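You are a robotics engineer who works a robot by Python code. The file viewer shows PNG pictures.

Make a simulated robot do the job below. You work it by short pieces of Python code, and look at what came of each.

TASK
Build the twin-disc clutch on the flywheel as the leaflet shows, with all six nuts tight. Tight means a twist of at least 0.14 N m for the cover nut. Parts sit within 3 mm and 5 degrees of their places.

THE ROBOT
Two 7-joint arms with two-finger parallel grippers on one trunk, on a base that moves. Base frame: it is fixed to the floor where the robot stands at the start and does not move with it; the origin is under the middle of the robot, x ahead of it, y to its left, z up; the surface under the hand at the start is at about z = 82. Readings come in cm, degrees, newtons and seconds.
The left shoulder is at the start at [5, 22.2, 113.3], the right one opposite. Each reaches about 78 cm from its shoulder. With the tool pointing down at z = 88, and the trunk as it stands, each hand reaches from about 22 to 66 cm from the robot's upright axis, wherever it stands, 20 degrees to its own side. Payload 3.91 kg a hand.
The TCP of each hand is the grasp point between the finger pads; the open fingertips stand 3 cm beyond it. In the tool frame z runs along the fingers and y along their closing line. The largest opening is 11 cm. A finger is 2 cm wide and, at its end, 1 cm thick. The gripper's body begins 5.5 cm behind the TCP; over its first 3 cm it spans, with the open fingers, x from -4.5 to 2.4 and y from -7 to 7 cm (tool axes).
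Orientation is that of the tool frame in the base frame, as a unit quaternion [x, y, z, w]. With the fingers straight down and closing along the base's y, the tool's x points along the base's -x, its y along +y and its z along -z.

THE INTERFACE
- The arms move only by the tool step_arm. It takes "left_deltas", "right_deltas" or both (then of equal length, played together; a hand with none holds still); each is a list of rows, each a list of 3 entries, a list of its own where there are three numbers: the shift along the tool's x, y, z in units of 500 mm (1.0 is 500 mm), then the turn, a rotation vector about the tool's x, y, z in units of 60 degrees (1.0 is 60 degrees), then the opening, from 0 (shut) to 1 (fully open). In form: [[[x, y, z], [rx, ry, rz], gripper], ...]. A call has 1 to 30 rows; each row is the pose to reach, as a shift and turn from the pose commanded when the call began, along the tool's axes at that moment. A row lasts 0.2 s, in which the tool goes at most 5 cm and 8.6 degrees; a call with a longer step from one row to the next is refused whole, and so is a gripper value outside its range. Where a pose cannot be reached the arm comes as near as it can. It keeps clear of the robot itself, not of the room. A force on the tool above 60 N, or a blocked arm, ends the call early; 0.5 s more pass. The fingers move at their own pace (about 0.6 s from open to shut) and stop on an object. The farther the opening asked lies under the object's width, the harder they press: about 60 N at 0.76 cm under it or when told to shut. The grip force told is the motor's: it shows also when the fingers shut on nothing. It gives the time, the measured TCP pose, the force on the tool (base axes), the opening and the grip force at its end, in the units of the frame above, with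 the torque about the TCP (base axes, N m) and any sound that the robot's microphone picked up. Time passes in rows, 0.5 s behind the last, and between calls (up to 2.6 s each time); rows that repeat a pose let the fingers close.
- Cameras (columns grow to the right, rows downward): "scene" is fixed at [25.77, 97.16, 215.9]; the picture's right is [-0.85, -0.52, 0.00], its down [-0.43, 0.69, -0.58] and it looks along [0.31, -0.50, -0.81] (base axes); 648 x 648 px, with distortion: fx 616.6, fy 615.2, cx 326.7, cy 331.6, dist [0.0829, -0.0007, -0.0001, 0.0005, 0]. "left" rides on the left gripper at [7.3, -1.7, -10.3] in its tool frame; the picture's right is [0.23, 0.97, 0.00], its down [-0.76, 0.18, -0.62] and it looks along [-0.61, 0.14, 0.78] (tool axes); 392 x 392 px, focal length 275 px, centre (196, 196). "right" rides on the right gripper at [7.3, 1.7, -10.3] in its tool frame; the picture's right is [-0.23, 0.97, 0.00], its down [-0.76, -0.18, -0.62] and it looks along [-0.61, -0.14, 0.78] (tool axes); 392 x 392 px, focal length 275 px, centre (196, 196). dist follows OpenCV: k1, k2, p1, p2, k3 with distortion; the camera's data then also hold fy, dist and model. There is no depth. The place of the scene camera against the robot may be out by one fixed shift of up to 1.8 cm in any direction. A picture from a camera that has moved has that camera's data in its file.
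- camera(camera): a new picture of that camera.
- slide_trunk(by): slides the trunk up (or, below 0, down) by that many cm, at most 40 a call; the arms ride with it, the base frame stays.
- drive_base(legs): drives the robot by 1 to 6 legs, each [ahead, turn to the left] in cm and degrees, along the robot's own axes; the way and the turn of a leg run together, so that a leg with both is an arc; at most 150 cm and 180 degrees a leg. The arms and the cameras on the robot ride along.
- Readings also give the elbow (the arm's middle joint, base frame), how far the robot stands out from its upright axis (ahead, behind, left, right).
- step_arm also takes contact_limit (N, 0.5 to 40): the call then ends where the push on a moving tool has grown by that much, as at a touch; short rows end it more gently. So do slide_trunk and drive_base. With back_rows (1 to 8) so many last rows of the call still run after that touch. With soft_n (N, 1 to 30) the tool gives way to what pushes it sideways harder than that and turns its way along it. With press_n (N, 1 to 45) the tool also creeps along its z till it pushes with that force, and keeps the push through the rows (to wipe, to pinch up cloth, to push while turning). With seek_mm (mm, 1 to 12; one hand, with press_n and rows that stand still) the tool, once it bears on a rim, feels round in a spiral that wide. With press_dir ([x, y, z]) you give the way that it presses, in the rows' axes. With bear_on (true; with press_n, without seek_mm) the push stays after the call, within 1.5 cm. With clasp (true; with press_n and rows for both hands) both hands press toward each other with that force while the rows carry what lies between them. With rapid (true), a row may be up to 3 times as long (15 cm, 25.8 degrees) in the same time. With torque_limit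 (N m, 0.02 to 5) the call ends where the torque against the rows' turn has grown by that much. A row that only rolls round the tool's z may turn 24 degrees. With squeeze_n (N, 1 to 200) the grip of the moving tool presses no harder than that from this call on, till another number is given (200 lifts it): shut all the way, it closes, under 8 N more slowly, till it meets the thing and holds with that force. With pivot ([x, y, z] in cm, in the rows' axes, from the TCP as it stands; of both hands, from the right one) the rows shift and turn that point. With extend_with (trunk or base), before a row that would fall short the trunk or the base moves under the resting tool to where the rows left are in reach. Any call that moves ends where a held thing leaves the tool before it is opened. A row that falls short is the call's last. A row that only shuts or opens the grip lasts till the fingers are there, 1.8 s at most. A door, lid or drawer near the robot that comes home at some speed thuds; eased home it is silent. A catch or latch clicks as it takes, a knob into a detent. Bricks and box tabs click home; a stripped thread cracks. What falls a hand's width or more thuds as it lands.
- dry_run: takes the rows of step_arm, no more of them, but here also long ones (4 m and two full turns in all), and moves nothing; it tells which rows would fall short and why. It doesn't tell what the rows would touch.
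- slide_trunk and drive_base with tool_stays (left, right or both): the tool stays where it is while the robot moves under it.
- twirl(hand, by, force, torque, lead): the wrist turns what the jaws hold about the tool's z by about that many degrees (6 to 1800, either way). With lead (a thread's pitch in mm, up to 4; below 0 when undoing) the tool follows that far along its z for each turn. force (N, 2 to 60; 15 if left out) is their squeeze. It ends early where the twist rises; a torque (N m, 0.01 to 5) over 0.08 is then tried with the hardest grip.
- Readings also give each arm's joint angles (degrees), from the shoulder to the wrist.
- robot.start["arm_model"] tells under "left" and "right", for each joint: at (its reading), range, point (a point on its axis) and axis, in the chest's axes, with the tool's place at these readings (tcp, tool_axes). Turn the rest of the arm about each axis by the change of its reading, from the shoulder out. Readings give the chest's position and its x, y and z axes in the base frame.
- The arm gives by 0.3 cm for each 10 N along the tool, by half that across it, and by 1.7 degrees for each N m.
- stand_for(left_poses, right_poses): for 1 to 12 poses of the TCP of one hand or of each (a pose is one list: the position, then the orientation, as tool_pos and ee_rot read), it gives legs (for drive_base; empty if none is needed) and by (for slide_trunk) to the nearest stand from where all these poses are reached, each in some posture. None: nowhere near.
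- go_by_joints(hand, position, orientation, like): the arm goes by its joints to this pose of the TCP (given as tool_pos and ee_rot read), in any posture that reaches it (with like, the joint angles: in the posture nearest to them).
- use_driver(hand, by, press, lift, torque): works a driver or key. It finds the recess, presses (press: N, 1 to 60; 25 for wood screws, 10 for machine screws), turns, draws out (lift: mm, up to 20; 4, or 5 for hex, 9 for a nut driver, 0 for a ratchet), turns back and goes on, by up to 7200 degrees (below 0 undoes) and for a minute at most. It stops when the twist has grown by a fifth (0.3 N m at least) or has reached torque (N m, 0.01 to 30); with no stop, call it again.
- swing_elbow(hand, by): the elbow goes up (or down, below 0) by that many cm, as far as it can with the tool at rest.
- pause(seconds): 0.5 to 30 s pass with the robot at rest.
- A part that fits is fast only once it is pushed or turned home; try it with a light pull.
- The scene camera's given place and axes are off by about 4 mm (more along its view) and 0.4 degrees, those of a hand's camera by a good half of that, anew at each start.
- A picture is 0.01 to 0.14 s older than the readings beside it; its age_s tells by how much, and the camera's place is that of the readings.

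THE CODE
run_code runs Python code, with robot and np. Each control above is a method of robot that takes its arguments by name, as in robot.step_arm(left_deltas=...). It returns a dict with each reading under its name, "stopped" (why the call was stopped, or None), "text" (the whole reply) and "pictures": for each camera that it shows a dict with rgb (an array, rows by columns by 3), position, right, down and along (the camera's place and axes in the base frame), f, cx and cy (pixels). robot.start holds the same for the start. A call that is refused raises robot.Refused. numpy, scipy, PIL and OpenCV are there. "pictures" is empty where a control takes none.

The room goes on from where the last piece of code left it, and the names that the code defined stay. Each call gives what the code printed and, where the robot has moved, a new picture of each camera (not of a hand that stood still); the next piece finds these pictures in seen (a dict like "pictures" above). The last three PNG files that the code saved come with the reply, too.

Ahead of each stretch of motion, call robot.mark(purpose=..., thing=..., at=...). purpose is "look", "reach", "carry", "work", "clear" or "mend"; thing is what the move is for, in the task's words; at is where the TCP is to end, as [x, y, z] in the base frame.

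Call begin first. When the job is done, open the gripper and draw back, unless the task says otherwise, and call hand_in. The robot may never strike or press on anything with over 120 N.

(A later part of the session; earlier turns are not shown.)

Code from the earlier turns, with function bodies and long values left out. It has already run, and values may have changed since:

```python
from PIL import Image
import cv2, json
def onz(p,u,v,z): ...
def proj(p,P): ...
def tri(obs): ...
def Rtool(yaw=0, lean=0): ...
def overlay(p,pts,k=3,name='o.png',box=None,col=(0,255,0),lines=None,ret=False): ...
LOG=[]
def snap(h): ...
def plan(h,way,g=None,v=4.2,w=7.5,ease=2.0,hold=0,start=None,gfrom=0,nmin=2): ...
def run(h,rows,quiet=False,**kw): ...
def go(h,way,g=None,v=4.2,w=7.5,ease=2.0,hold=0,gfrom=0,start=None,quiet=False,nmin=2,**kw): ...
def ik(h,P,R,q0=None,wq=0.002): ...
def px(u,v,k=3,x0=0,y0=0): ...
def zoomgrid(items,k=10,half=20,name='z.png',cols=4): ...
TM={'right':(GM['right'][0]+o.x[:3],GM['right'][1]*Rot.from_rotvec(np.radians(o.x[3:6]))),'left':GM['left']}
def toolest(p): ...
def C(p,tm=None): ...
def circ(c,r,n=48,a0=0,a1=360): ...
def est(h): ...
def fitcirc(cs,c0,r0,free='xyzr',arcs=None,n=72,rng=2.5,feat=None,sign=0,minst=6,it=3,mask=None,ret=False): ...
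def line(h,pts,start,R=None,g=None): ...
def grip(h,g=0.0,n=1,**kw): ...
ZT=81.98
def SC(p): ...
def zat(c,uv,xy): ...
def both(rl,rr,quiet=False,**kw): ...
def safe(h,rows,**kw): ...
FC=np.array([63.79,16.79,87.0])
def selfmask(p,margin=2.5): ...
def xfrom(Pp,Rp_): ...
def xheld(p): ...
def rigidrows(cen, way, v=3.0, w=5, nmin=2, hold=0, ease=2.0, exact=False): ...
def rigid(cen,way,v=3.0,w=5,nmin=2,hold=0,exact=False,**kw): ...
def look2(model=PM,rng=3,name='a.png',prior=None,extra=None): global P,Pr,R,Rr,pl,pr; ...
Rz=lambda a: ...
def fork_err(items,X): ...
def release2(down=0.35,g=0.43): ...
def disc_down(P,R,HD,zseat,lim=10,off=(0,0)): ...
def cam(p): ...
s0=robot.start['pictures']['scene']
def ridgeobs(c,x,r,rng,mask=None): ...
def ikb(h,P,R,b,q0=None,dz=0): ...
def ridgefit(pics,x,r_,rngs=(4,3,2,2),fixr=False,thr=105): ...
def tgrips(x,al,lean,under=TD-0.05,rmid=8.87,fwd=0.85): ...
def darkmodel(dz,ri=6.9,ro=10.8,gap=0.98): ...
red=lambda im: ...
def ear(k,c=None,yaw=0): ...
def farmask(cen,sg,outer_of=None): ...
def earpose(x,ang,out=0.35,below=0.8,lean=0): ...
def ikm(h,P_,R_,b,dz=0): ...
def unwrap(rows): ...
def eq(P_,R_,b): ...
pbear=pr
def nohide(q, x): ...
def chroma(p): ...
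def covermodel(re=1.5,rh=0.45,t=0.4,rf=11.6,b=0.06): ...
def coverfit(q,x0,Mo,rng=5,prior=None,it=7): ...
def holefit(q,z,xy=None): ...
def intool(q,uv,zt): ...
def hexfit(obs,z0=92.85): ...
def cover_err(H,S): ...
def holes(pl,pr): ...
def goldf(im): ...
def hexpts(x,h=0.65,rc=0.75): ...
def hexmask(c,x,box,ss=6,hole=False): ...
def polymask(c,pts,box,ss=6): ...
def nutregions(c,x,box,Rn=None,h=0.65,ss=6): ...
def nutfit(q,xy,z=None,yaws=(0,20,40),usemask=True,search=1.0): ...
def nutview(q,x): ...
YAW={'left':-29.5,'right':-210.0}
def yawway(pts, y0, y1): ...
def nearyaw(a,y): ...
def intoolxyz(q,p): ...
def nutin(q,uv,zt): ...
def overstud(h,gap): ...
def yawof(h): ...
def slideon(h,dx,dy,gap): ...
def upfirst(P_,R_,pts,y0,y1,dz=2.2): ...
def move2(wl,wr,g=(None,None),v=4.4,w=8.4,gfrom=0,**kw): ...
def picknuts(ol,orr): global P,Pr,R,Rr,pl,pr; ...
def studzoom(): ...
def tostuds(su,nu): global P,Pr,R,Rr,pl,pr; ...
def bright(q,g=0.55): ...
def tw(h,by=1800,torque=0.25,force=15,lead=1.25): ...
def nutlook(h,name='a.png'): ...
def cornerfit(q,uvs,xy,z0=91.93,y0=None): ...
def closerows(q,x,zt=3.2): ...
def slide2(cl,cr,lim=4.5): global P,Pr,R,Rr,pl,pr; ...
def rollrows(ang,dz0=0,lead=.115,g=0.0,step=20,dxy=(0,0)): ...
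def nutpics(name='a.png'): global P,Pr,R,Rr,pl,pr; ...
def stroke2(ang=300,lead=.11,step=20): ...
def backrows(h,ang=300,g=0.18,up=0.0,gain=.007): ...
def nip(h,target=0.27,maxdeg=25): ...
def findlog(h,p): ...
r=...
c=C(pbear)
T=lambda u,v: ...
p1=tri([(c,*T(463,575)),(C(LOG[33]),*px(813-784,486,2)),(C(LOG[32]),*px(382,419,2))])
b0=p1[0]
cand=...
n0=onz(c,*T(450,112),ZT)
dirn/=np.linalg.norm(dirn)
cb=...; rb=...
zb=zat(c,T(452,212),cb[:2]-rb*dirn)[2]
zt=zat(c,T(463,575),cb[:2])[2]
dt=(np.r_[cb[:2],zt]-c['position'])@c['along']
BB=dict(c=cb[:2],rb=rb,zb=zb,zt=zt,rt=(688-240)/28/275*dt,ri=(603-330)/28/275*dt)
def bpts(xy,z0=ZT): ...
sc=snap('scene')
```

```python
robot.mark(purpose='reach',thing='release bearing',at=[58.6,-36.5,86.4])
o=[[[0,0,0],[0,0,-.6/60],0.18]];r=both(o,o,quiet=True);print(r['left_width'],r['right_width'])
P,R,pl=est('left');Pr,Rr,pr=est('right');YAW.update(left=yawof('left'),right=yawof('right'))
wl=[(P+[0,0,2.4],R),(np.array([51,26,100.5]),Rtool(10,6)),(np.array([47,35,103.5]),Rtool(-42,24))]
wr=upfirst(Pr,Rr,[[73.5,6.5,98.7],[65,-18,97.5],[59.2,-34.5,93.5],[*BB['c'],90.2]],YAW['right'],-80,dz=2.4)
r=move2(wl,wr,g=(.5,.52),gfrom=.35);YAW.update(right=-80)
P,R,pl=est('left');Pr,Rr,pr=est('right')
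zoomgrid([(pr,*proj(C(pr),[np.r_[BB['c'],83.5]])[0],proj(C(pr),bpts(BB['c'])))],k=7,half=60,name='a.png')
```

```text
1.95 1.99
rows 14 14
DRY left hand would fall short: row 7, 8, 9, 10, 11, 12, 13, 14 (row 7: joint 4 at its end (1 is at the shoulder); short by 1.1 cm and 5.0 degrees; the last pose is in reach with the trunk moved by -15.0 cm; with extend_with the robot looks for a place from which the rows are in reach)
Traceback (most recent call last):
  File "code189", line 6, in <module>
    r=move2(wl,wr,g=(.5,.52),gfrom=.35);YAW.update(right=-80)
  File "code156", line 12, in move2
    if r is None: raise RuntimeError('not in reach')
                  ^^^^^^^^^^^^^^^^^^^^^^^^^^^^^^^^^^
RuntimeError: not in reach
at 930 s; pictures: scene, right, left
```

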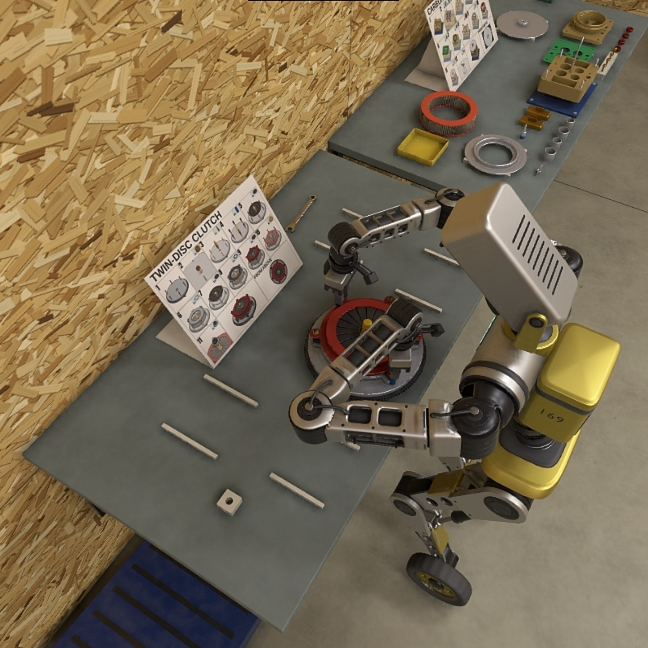

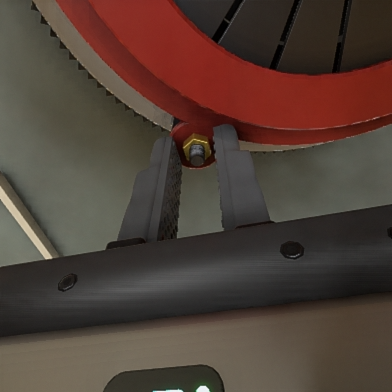

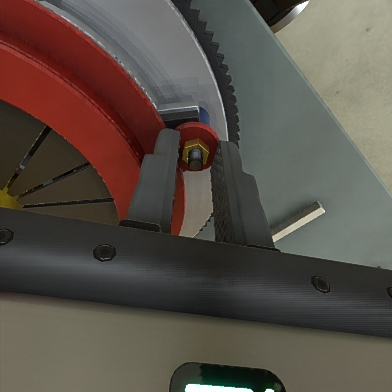

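```python
def camat(h,P_,R_):
    t,Rm=TM[h];M=(R_*Rm).as_matrix();return dict(position=P_+R_.apply(t),right=M[:,0],down=M[:,1],along=M[:,2],f=275.4,cx=196,cy=196)
for p,yw,ln in(((60,39,100),-50,25),((62,39,100),-52,30),((62,41,99),-50,35),((66,40,100),-60,30),((58,37,100),-45,28)):
    P_=np.array(p,float);R_=Rtool(yw,ln);uv=proj(camat('left',P_,R_),[np.r_[FC[:2],z] for z in(92.6,96.4,99)]);m=selfmask(dict(h='left',w=2.0))
    print(p,yw,ln,ik('left',P_,R_),uv.round().tolist(),[bool(m[int(np.clip(v,0,391)),int(np.clip(u,0,391))]) for u,v in uv])
```

```text
(60, 39, 100) -50 25 (array([  77.7,   78.5,  -67.6,  136.4,  -87.6,   74.1, -172. ]), np.float64(0.01), array([ 38. ,  68.1, 112.6])) [[70.0, 189.0], [59.0, 219.0], [51.0, 243.0]] [False, True, True]
(62, 39, 100) -52 30 (array([  82.1,   77.7,  -74.1,  135.2,  -90. ,   67.9, -172. ]), np.float64(1.6), array([ 38.5,  68. , 112.9])) [[63.0, 168.0], [52.0, 200.0], [45.0, 223.0]] [False, False, True]
(62, 41, 99) -50 35 (array([ 146.1,   79.9, -147. ,  137.5,  -91.4,   49. , -172. ]), np.float64(2.53), array([ 35.2,  68.4, 117.8])) [[48.0, 161.0], [38.0, 193.0], [31.0, 216.0]] [False, False, True]
(66, 40, 100) -60 30 (array([ 116.6,   69.7, -114. ,  130.6,  -90. ,   56.8, -172. ]), np.float64(5.96), array([ 41.4,  66.6, 118.2])) [[52.0, 168.0], [41.0, 199.0], [33.0, 222.0]] [False, False, True]
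(58, 37, 100) -45 28 (array([  82.8,   79.5,  -73.3,  143.9,  -92.5,   70.4, -159.4]), np.float64(0.0), array([ 37.6,  68.2, 113.2])) [[81.0, 177.0], [71.0, 209.0], [63.0, 232.0]] [False, False, True]
at 930 s; pictures: none, as the robot has not moved
```

```python
wl=[(P+[0,0,2.4],R),(np.array([54,28,100]),R),(np.array([57,45,102]),Rtool(28,0))]
r=move2(wl,wr,g=(.5,.52),gfrom=.35);YAW.update(right=-80)
P,R,pl=est('left');Pr,Rr,pr=est('right')
zoomgrid([(pr,*proj(C(pr),[np.r_[BB['c'],83.5]])[0],proj(C(pr),bpts(BB['c'])))],k=7,half=60,name='a.png')
```

```text
rows 14 14
t 933.7 stopped: None | base [25.36, 16.92, -0.1] chest z 113.48
  left [57.01, 44.86, 102.01] [-0.245, 0.969, -0.001, 0.0] F [-0.4, 0.2, -0.5] T [-0.02, -0.03, 0.03] w 5.47 g 0.1 q [87.4, 73.7, -69.7, 130.1, -78.8, 103.9, -94.1] elb [40.53, 67.56, 113.58]
  right [58.68, -36.43, 90.14] [0.644, 0.765, 0.001, -0.002] F [-0.1, 0.1, 0.6] T [-0.01, -0.01, -0.01] w 5.7 g 0.0 q [70.2, 94.3, -79.8, 95.1, -89.1, 80.3, -99.0] elb [30.12, -34.72, 113.92]
  * left joints allow a turn about the tool's z of [70.0, -260.0]
  * right joints allow a turn about the tool's z of [270.0, -70.0]
  * stops so far 1
at 934 s; pictures: scene, right, left, a.png
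```

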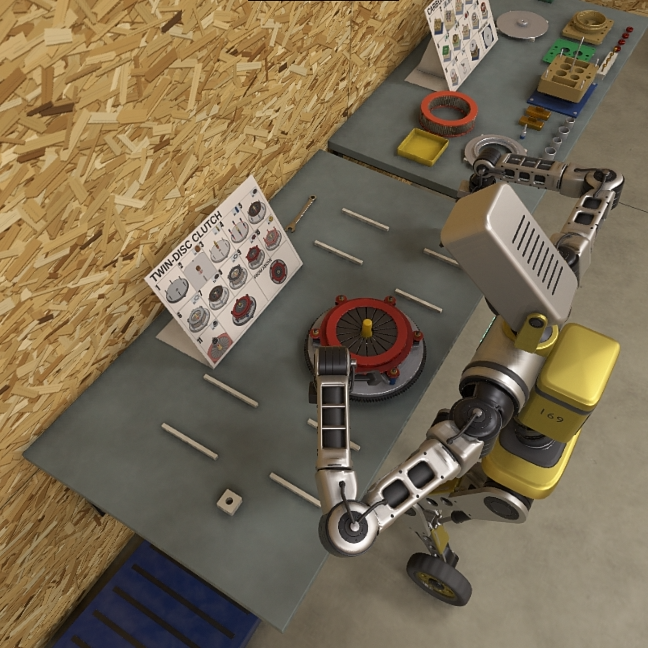

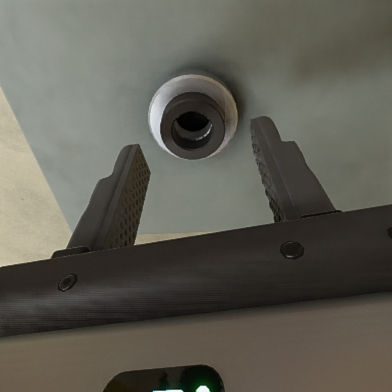

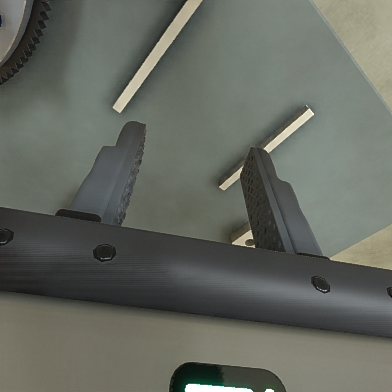

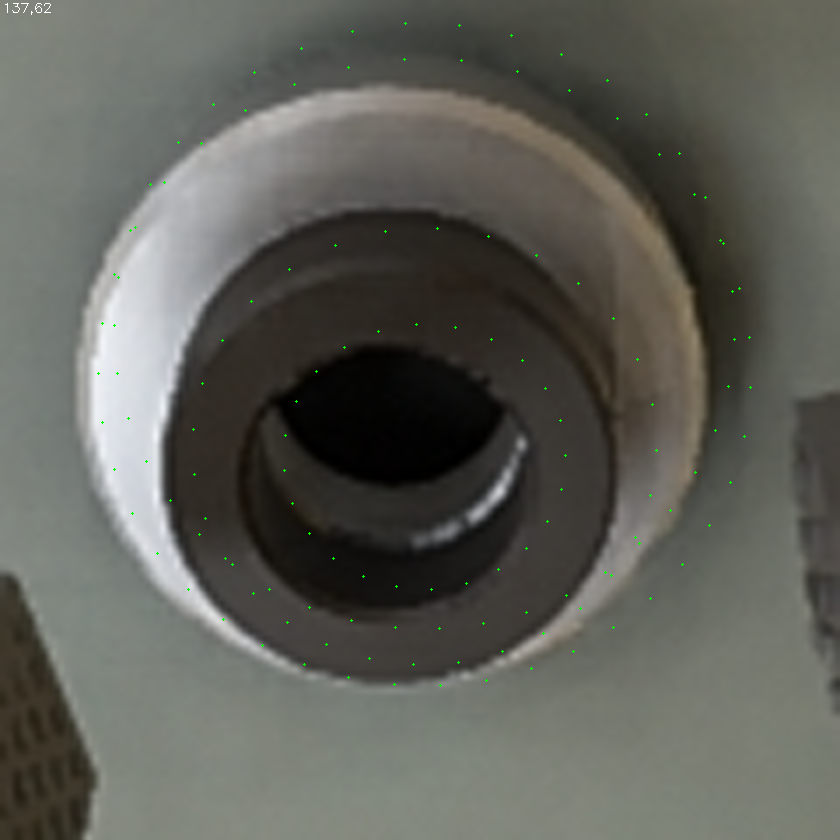

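```python
p1=tri([(C(pbear),*px(463,575,14,115,74)),(C(pr),*px(388,475,7,137,62))]);print(p1)
bt=onz(C(pr),*px(388,475,7,137,62),84.45);print(bt)
xo,i=fitcirc([C(pr)],[bt[0],bt[1],83.1],2.95,free='xyr',rng=3,it=4,mask=lambda c,e:e[:,1]<135);print('base',xo,i)
xi,i=fitcirc([C(pr)],bt,2.0,free='xyr',rng=2,it=4,mask=lambda c,e:e[:,1]>128);print('collar',xi,i)
```

```text
(array([ 58.3700465 , -36.45079771,  84.62250204]), [np.float64(0.08), np.float64(0.08)])
[ 58.31038195 -36.60201111  84.45      ]
base [ 58.317 -36.653  83.1     2.898] (41, 0.09)
collar [ 58.314 -36.699  84.45    1.992] (38, 0.08)
at 934 s; pictures: none, as the robot has not moved
```

```python
Rt=Rtool(-80)
r=go('right',[(np.array([58.32,-36.62,86.55]),Rt)],start=(Pr,Rr),v=1.5,nmin=3,contact_limit=4,quiet=True);print(r['stopped'],r['right_tool_pos'],r['right_wrist_force'])
r=grip('right',0.0,n=2,squeeze_n=30)
Pr,Rr,pr=est('right');zb0=Pr[2]-ZT
def collar(q,z):
    P_,R_=toolest(q);xi,i=fitcirc([C(q)],[P_[0],P_[1],z],1.27,free='xyr',rng=4,it=4);return xi,i
xi,i=collar(pr,84.5);print(xi,i,intoolxyz(pr,xi).round(3),zb0)
zoomgrid([(bright(pr,.7),196,160,proj(C(pr),circ(xi[:3],xi[3],30)))],k=7,half=60,name='a.png')
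```

```text
None [58.15, -36.49, 86.71] [0.6, -0.1, -0.3]
t 937.0 stopped: None | base [25.36, 16.92, -0.1] chest z 113.48
  right [58.14, -36.5, 86.72] [0.643, 0.766, -0.001, 0.003] F [0.0, 0.4, -0.4] T [0.03, -0.03, -0.01] w 3.96 g 29.8 q [66.6, 93.9, -82.9, 94.6, -90.0, 73.4, -99.0] elb [30.27, -35.01, 113.72]
  * right joints allow a turn about the tool's z of [270.0, -70.0]
  * stops so far 1
[ 58.112 -36.585  84.5     1.22 ] (64, 0.21) [ 0.011 -0.022  2.144] 4.663944936614641
at 937 s; pictures: scene, right, a.png
```

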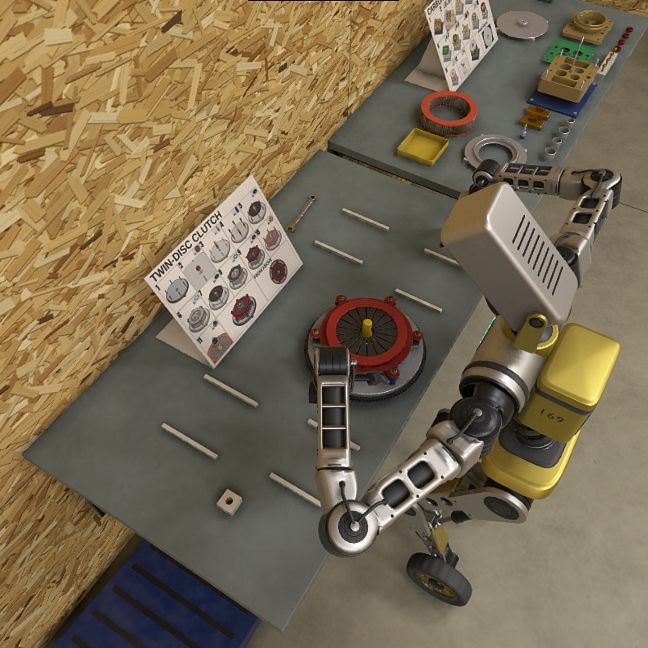

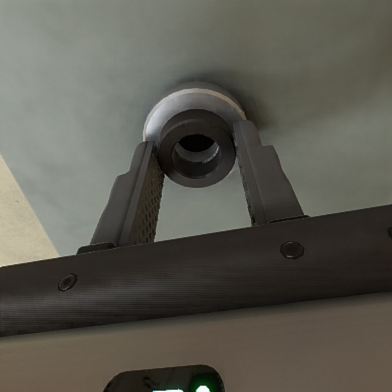

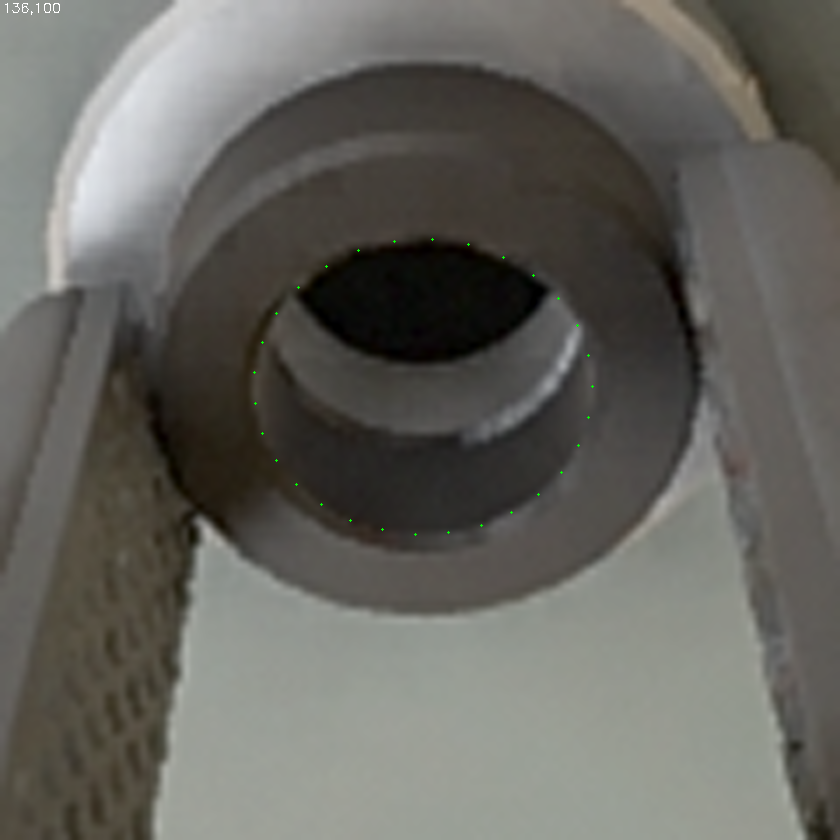

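```python
robot.mark(purpose='carry',thing='release bearing',at=[63.8,16.8,97.2])
xt_=Rt.apply([1,0,0]);stop=np.r_[FC[:2],102.3]-4.6*xt_
r=safe('right',plan('right',[(Pr+[0,0,3],Rt),(np.array([59.5,-27,96]),Rt),(np.array([61.8,-3,102]),Rt),(stop,Rt)],start=(Pr,Rr),v=4.2))
Pr,Rr,pr=est('right');xi,i=collar(pr,Pr[2]-2.144);print(intoolxyz(pr,xi).round(3),xi[3])
zoomgrid([(pr,*proj(C(pr),[np.r_[FC[:2],96.2]])[0],proj(C(pr),np.vstack([circ(np.r_[FC[:2],96.1],1.09,30),circ(np.r_[FC[:2],92.55],1.7,30)])))],k=8,half=50,name='a.png');print(proj(C(pr),[np.r_[FC[:2],96.2]]))
```

```text
t 940.5 stopped: None | base [25.36, 16.92, -0.1] chest z 113.77
  right [64.55, 12.3, 102.44] [0.643, 0.766, -0.001, -0.001] F [-0.2, -1.1, -1.9] T [0.01, 0.01, 0.03] w 3.96 g 30.0 q [93.8, 24.0, -80.0, 103.9, -83.5, 100.4, -19.1] elb [58.17, -15.33, 115.99]
  * right joints allow a turn about the tool's z of [190.0, -150.0]
  * stops so far 1
[ 0.021 -0.022  2.144] 1.215
[[177.57593343  40.97703989]]
at 941 s; pictures: scene, right, a.png
```

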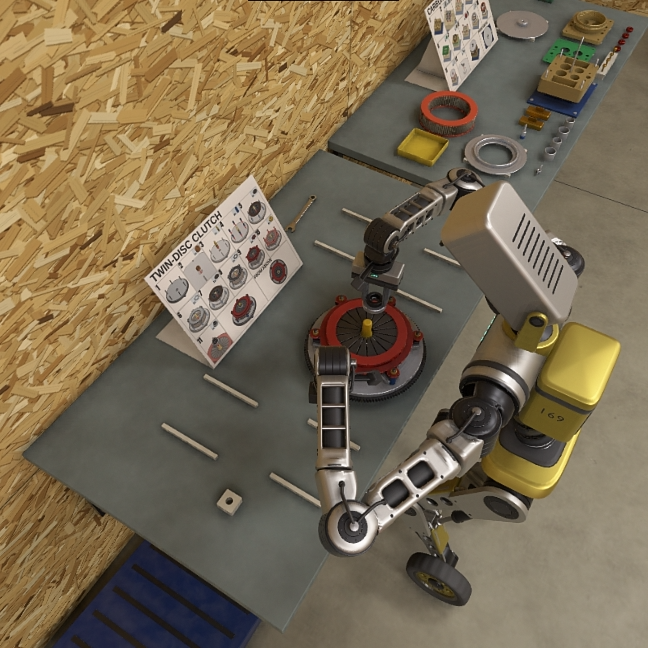

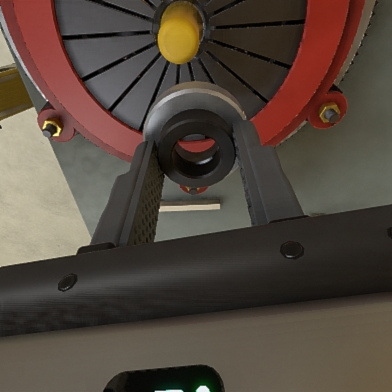

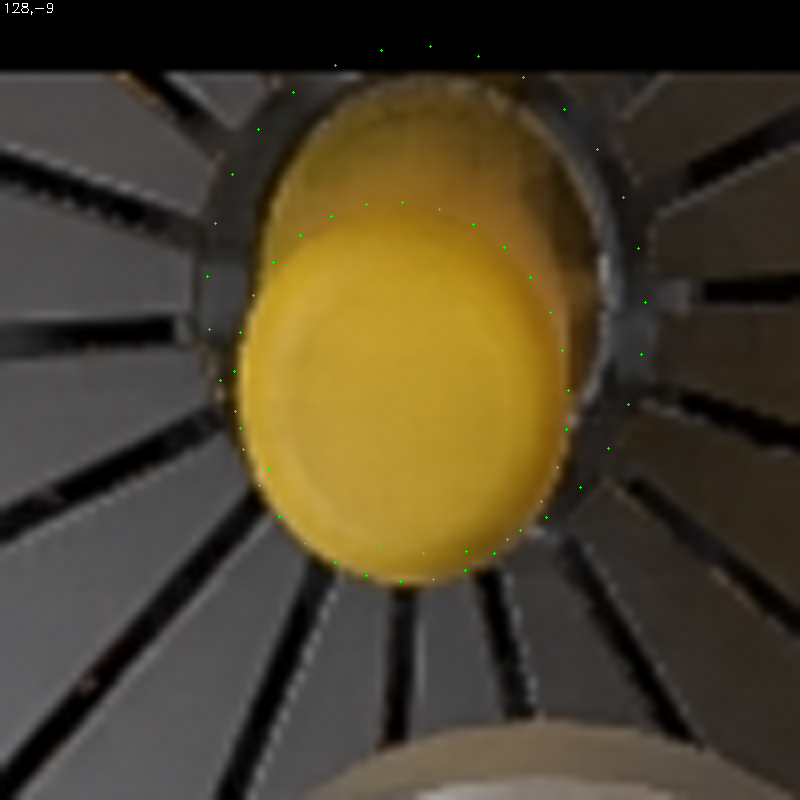

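```python
tg=onz(C(pr),*px(405,396,8,128,-9),96.1);print(tg)
xy=tg[:2]-Rt.apply([.02,-.02,0])[:2]
r=go('right',[(np.r_[xy*.8+Pr[:2]*.2,102.2],Rt),(np.r_[xy,101.6],Rt)],start=(Pr,Rr),v=1.8,quiet=True)
Pr,Rr,pr=est('right');print(Pr,xy)
zs=np.r_[101.3,101.0,100.7,100.3,99.8,99.3,98.8,98.3,97.9,97.6,97.35,97.15,96.95,96.75]
r=run('right',line('right',[np.r_[xy,z] for z in zs],(Pr,Rr),R=Rt),contact_limit=5)
Pr,Rr,pr=est('right');print(Pr,'underside',Pr[2]-zb0)
zoomgrid([(bright(pr,.8),196,140)],k=6,half=70,name='a.png')
```

```text
[63.81879761 16.81405124 96.1       ]
[ 63.97273319  16.74142805 101.59275557] [63.84196673 16.79782805]
t 945.4 stopped: stopped in row 14 (right hand): the force on the tool changed by as much as was asked; the commanded pose now lies on the row's line, as far along as the tool got | base [25.36, 16.92, -0.1] chest z 113.76
  right [63.91, 16.77, 97.11] [0.642, 0.767, 0.003, 0.001] F [-0.1, 0.6, -2.9] T [0.0, -0.02, -0.01] w 3.96 g 30.1 q [89.2, 16.7, -84.6, 101.8, -89.9, 94.9, -14.8] elb [59.59, -11.72, 113.26]
  * right joints allow a turn about the tool's z of [180.0, -150.0]
  * stops so far 1
  * stopped in row 14 (right hand) the force on the tool changed by as much as was asked; the commanded pose now lies on the row's line, as far along as the tool got
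[63.89789728 16.69418166 97.09400506] underside 92.43006012237755
at 945 s; pictures: scene, right, a.png
```

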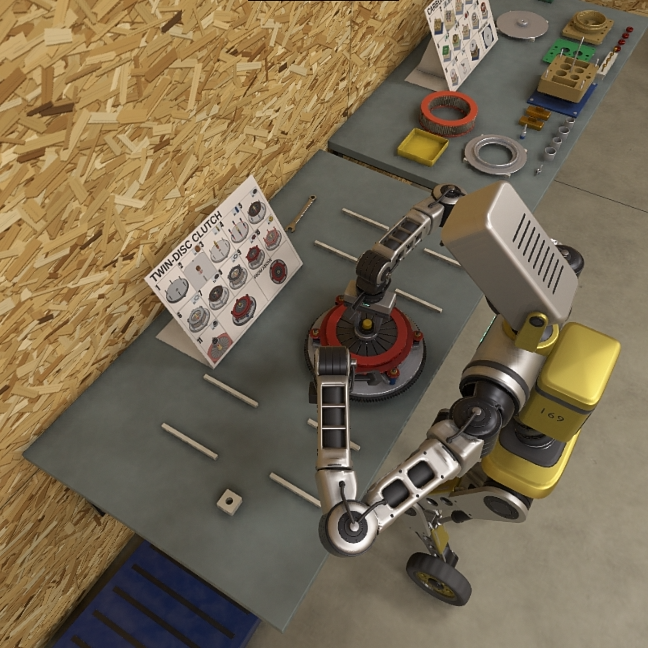

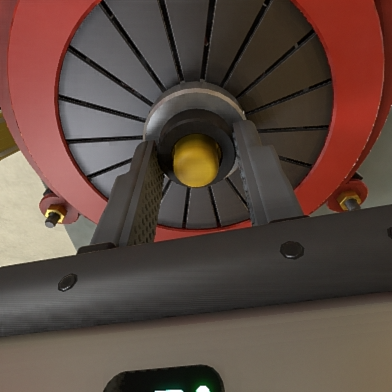

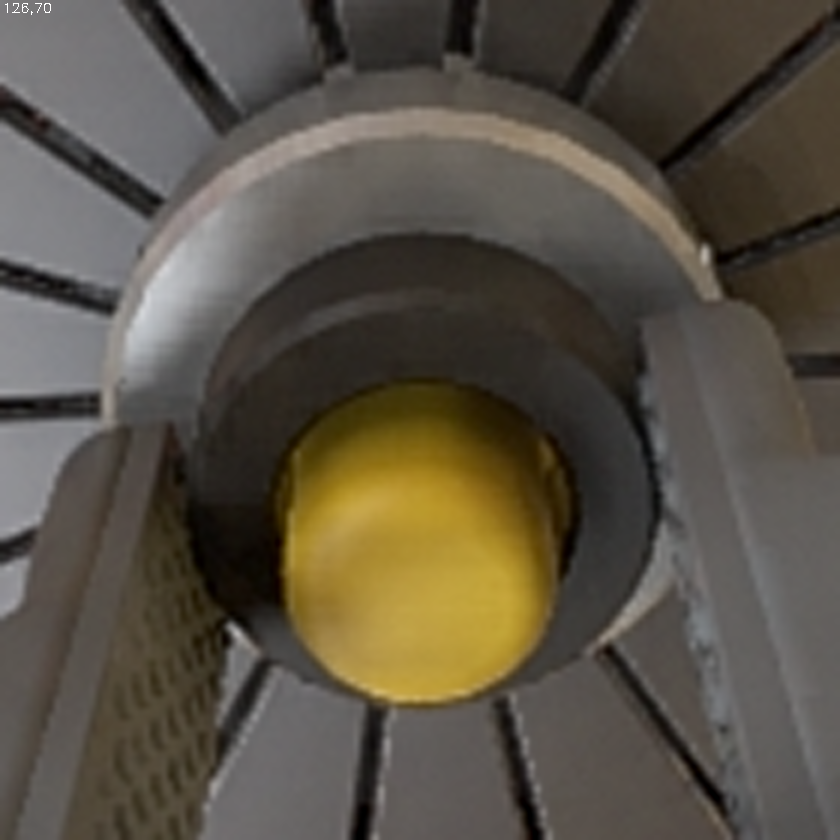

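```python
robot.mark(purpose='work',thing='release bearing',at=[63.85,16.8,97.05])
r=grip('right',0.0,n=4,press_n=12);print(r['text'][-400:])
```

```text
t 946.3 stopped: None | base [25.36, 16.92, -0.1] chest z 113.68
  right [63.91, 16.77, 97.09] [0.643, 0.766, 0.004, 0.0] F [-0.5, -2.5, 9.9] T [-0.06, 0.05, 0.01] w 3.96 g 29.9 q [89.1, 16.7, -84.7, 101.7, -90.1, 94.8, -14.9] elb [59.59, -11.72, 113.26]
  * right joints allow a turn about the tool's z of [190.0, -150.0]
  * stops so far 1
7, -84.7, 101.7, -90.1, 94.8, -14.9]
right_elbow: [59.59, -11.72, 113.26]
right joints allow a turn about the tool's z of: [190.0, -150.0]
trunk travel left (down, up): [-38.0, 10.3]
robot x, y, heading: [25.36, 16.92, -0.1]
stands out: [44.5, 29.3, 56.8, 34.1]
chest position: [25.28, 17.1, 113.68]
chest axes: [[1.0, 0.0018, 0.0007], [-0.0018, 1.0, 0.0002], [-0.0007, -0.0002, 1.0]]
stops so far: 1
at 946 s; pictures: scene
```

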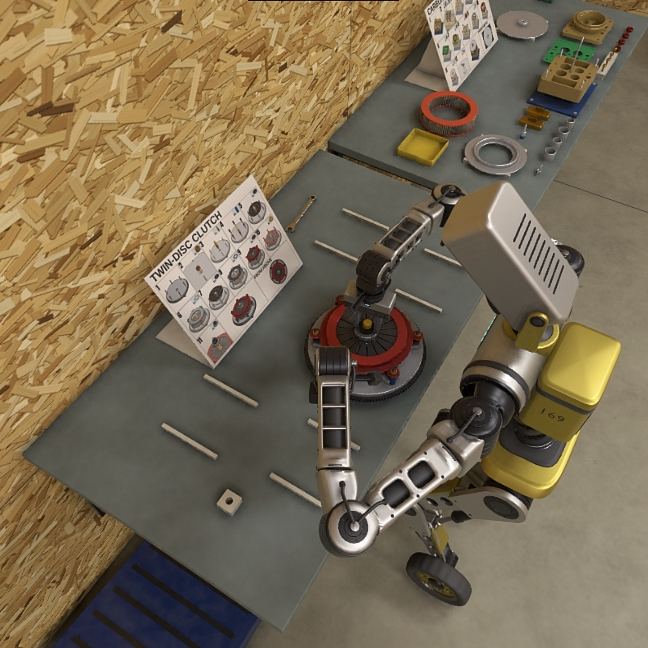

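```python
robot.mark(purpose='clear',thing='release bearing',at=[61,-6,104])
Pr,Rr,pr=est('right')
rows=line('right',[Pr+[0,0,.35]],(Pr,Rr),g=0.0)+line('right',[Pr+[0,0,.4]],(Pr,Rr),g=0.5)*2+line('right',[Pr+d for d in np.array([[0,0,1.2],[0,0,3.5],[.1,-.6,5.6],[.4,-2.2,6.6],[.6,-3.2,6.8]])],(Pr,Rr),g=0.5)
r=safe('right',rows,squeeze_n=200)
Pr,Rr,pr=est('right');sc=snap('scene')
xo,i=fitcirc([C(pr)],[63.8,16.8,93.65],2.9,free='xyz',rng=3,it=4);print('bearing base top',xo,i)
overlay(C(pr),bpts([63.8,16.8],92.47),3,'a.png',(0,0,392,270))
```

```text
t 948.7 stopped: None | base [25.36, 16.92, -0.1] chest z 113.68
  right [64.48, 13.62, 103.16] [0.642, 0.766, 0.001, 0.0] F [-0.4, 0.8, -0.1] T [0.02, 0.01, 0.03] w 5.56 g 0.0 q [94.7, 21.4, -79.2, 102.2, -82.9, 101.2, -18.0] elb [58.29, -13.91, 116.11]
  * right joints allow a turn about the tool's z of [190.0, -150.0]
  * stops so far 1
bearing base top [63.855 16.861 93.407  2.9  ] (61, 0.18)
at 949 s; pictures: scene, right, a.png
```

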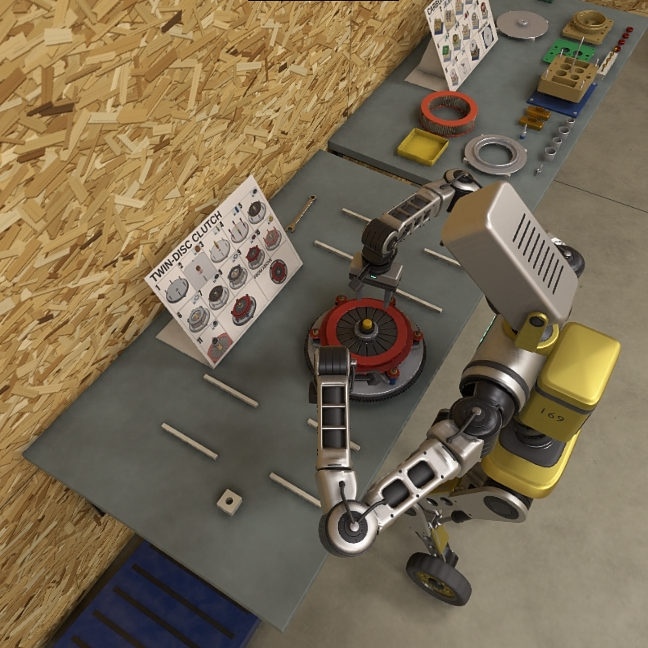

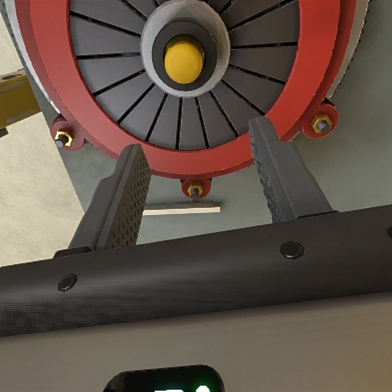

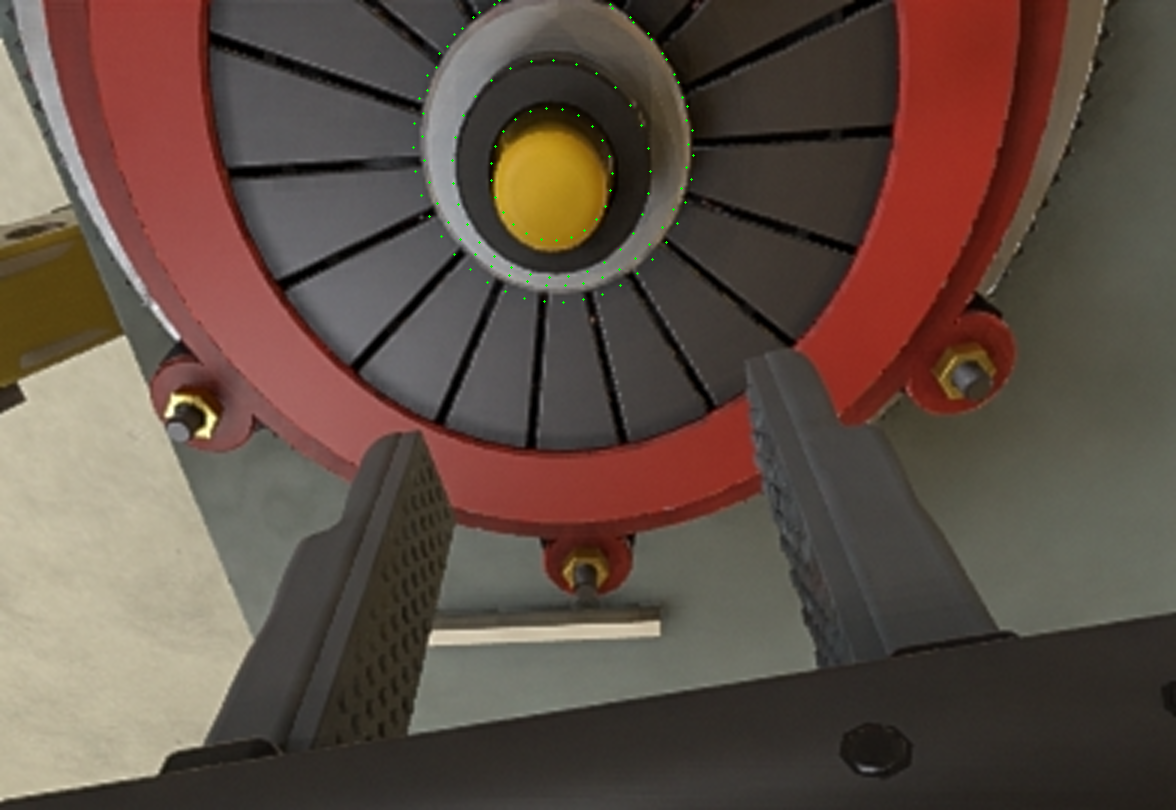

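```python
robot.mark(purpose='clear',thing='clutch',at=[57,-12,103])
r=safe('right',plan('right',[(np.array([57,-12,103.2]),Rr)],start=(Pr,Rr),v=4.2))
sc=snap('scene')
Image.fromarray(np.hstack([overlay(q,None,2,None,(90,150,520,560),ret=True) for q in(s0,sc)])).save('a.png')
a=overlay(sc,None,7,None,(298,283,438,408),ret=True);b=cv2.resize(LOG[123]['rgb'][140:260,135:392][::-1,::-1],None,fx=3.8,fy=3.8,interpolation=cv2.INTER_CUBIC)
b=cv2.copyMakeBorder(b,0,0,0,a.shape[1]-b.shape[1],cv2.BORDER_CONSTANT);Image.fromarray(np.vstack([a,b])).save('b.png')
```

```text
t 950.9 stopped: None | base [25.36, 16.92, -0.1] chest z 113.55
  right [57.07, -11.82, 103.23] [0.642, 0.767, 0.002, -0.001] F [0.8, 0.3, 0.2] T [-0.03, -0.01, -0.02] w 5.56 g 0.0 q [95.0, 76.1, -75.9, 128.9, -76.8, 103.7, -45.4] elb [38.97, -33.28, 114.97]
  * right joints allow a turn about the tool's z of [210.0, -120.0]
  * stops so far 1
at 951 s; pictures: scene, right, a.png, b.png
```

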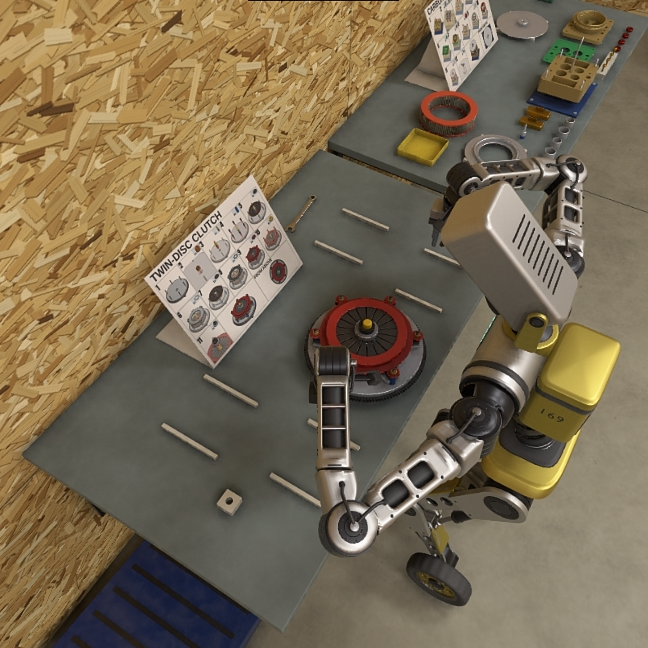

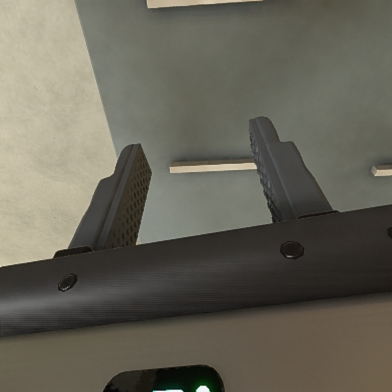

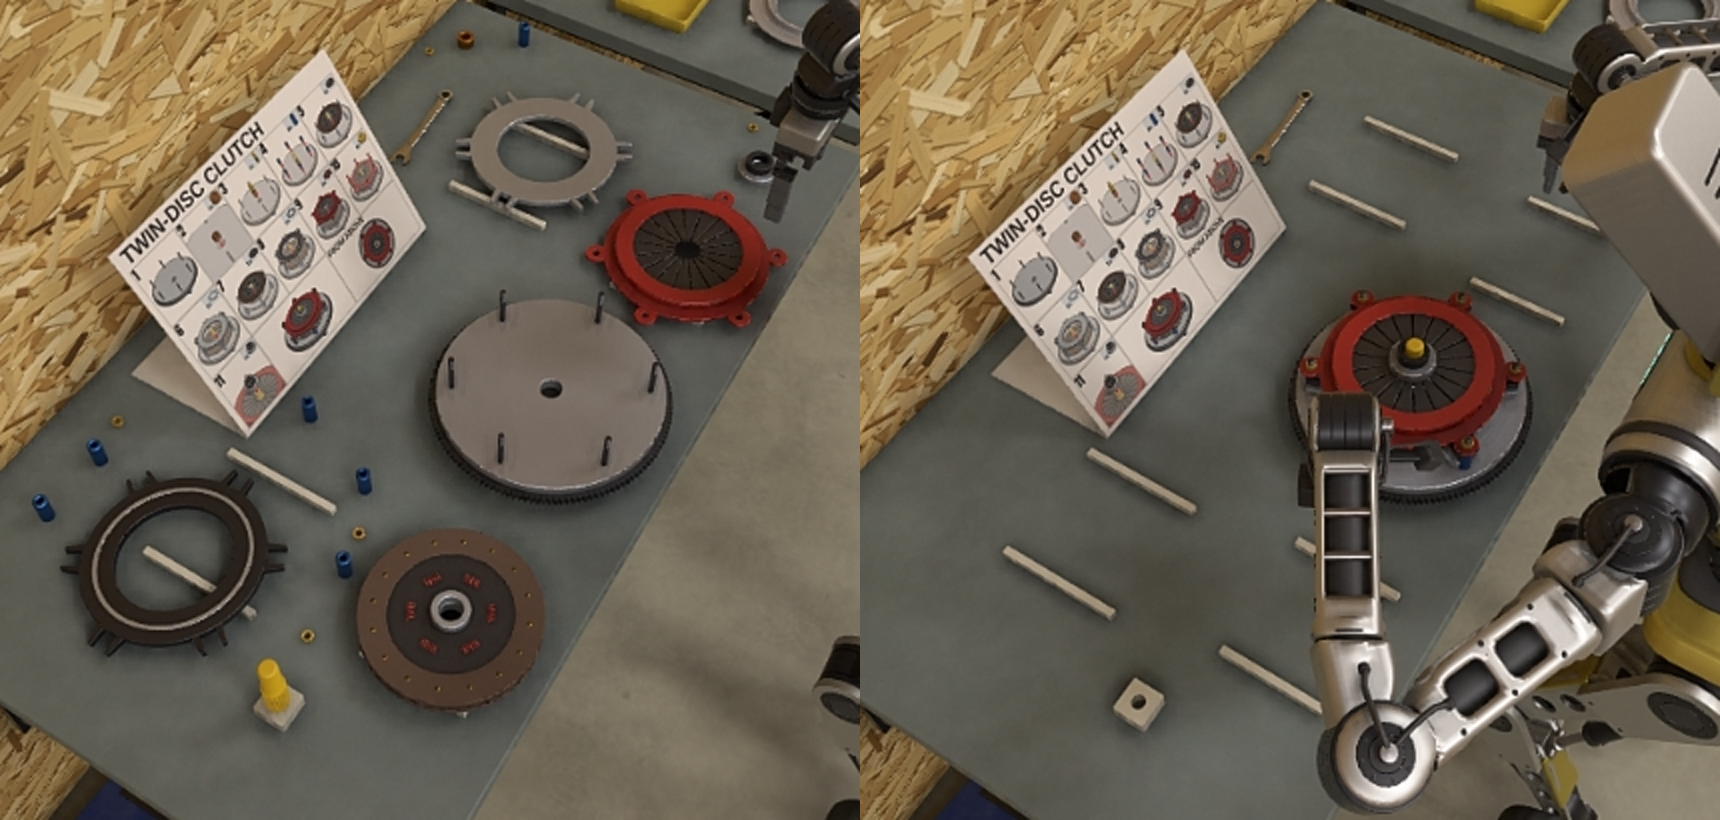

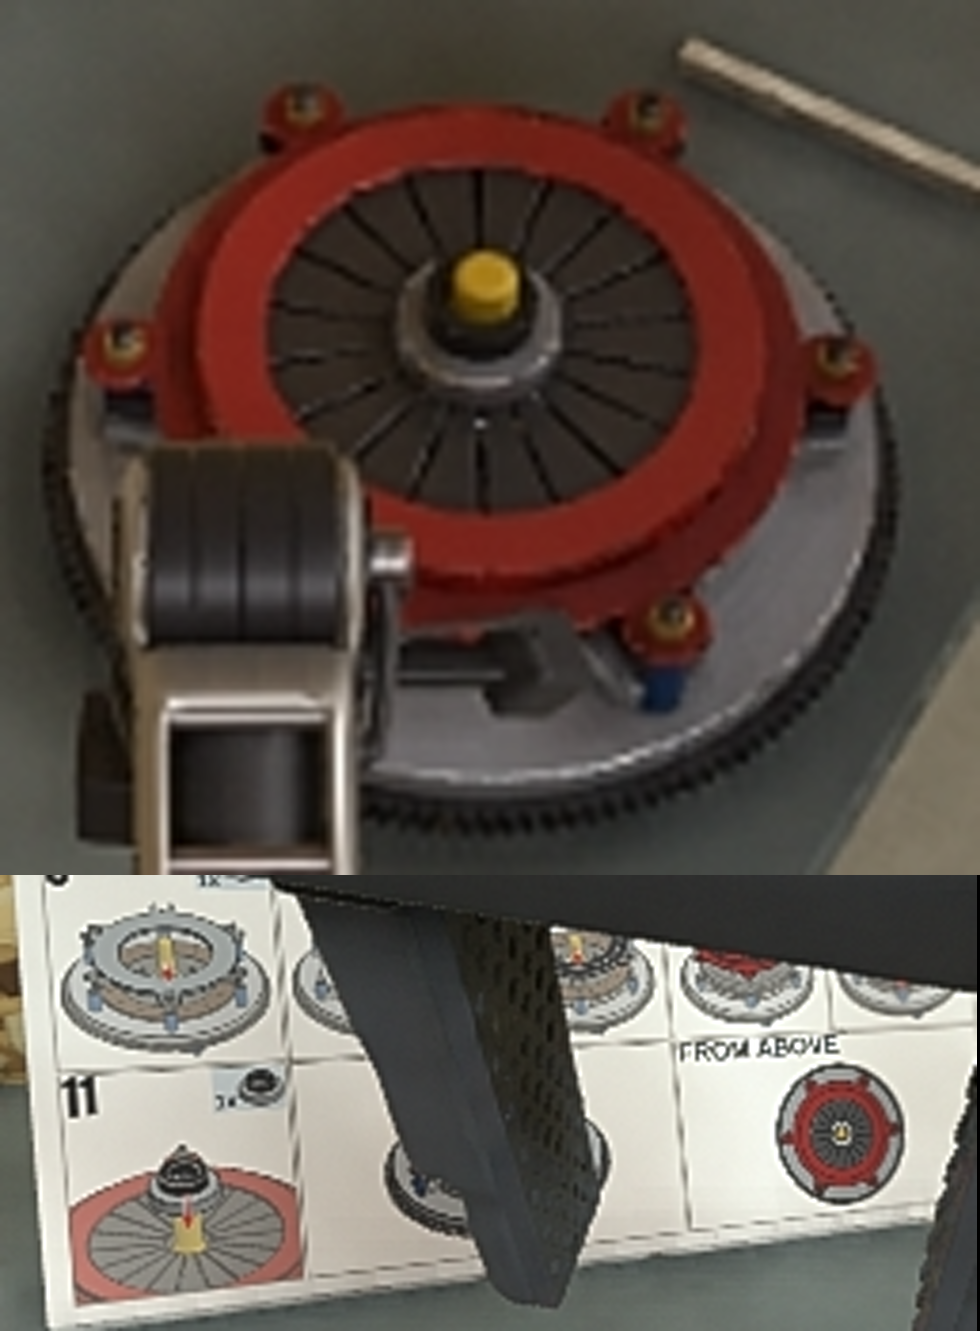

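Request:
hand_in()

```text
Handed in.
```

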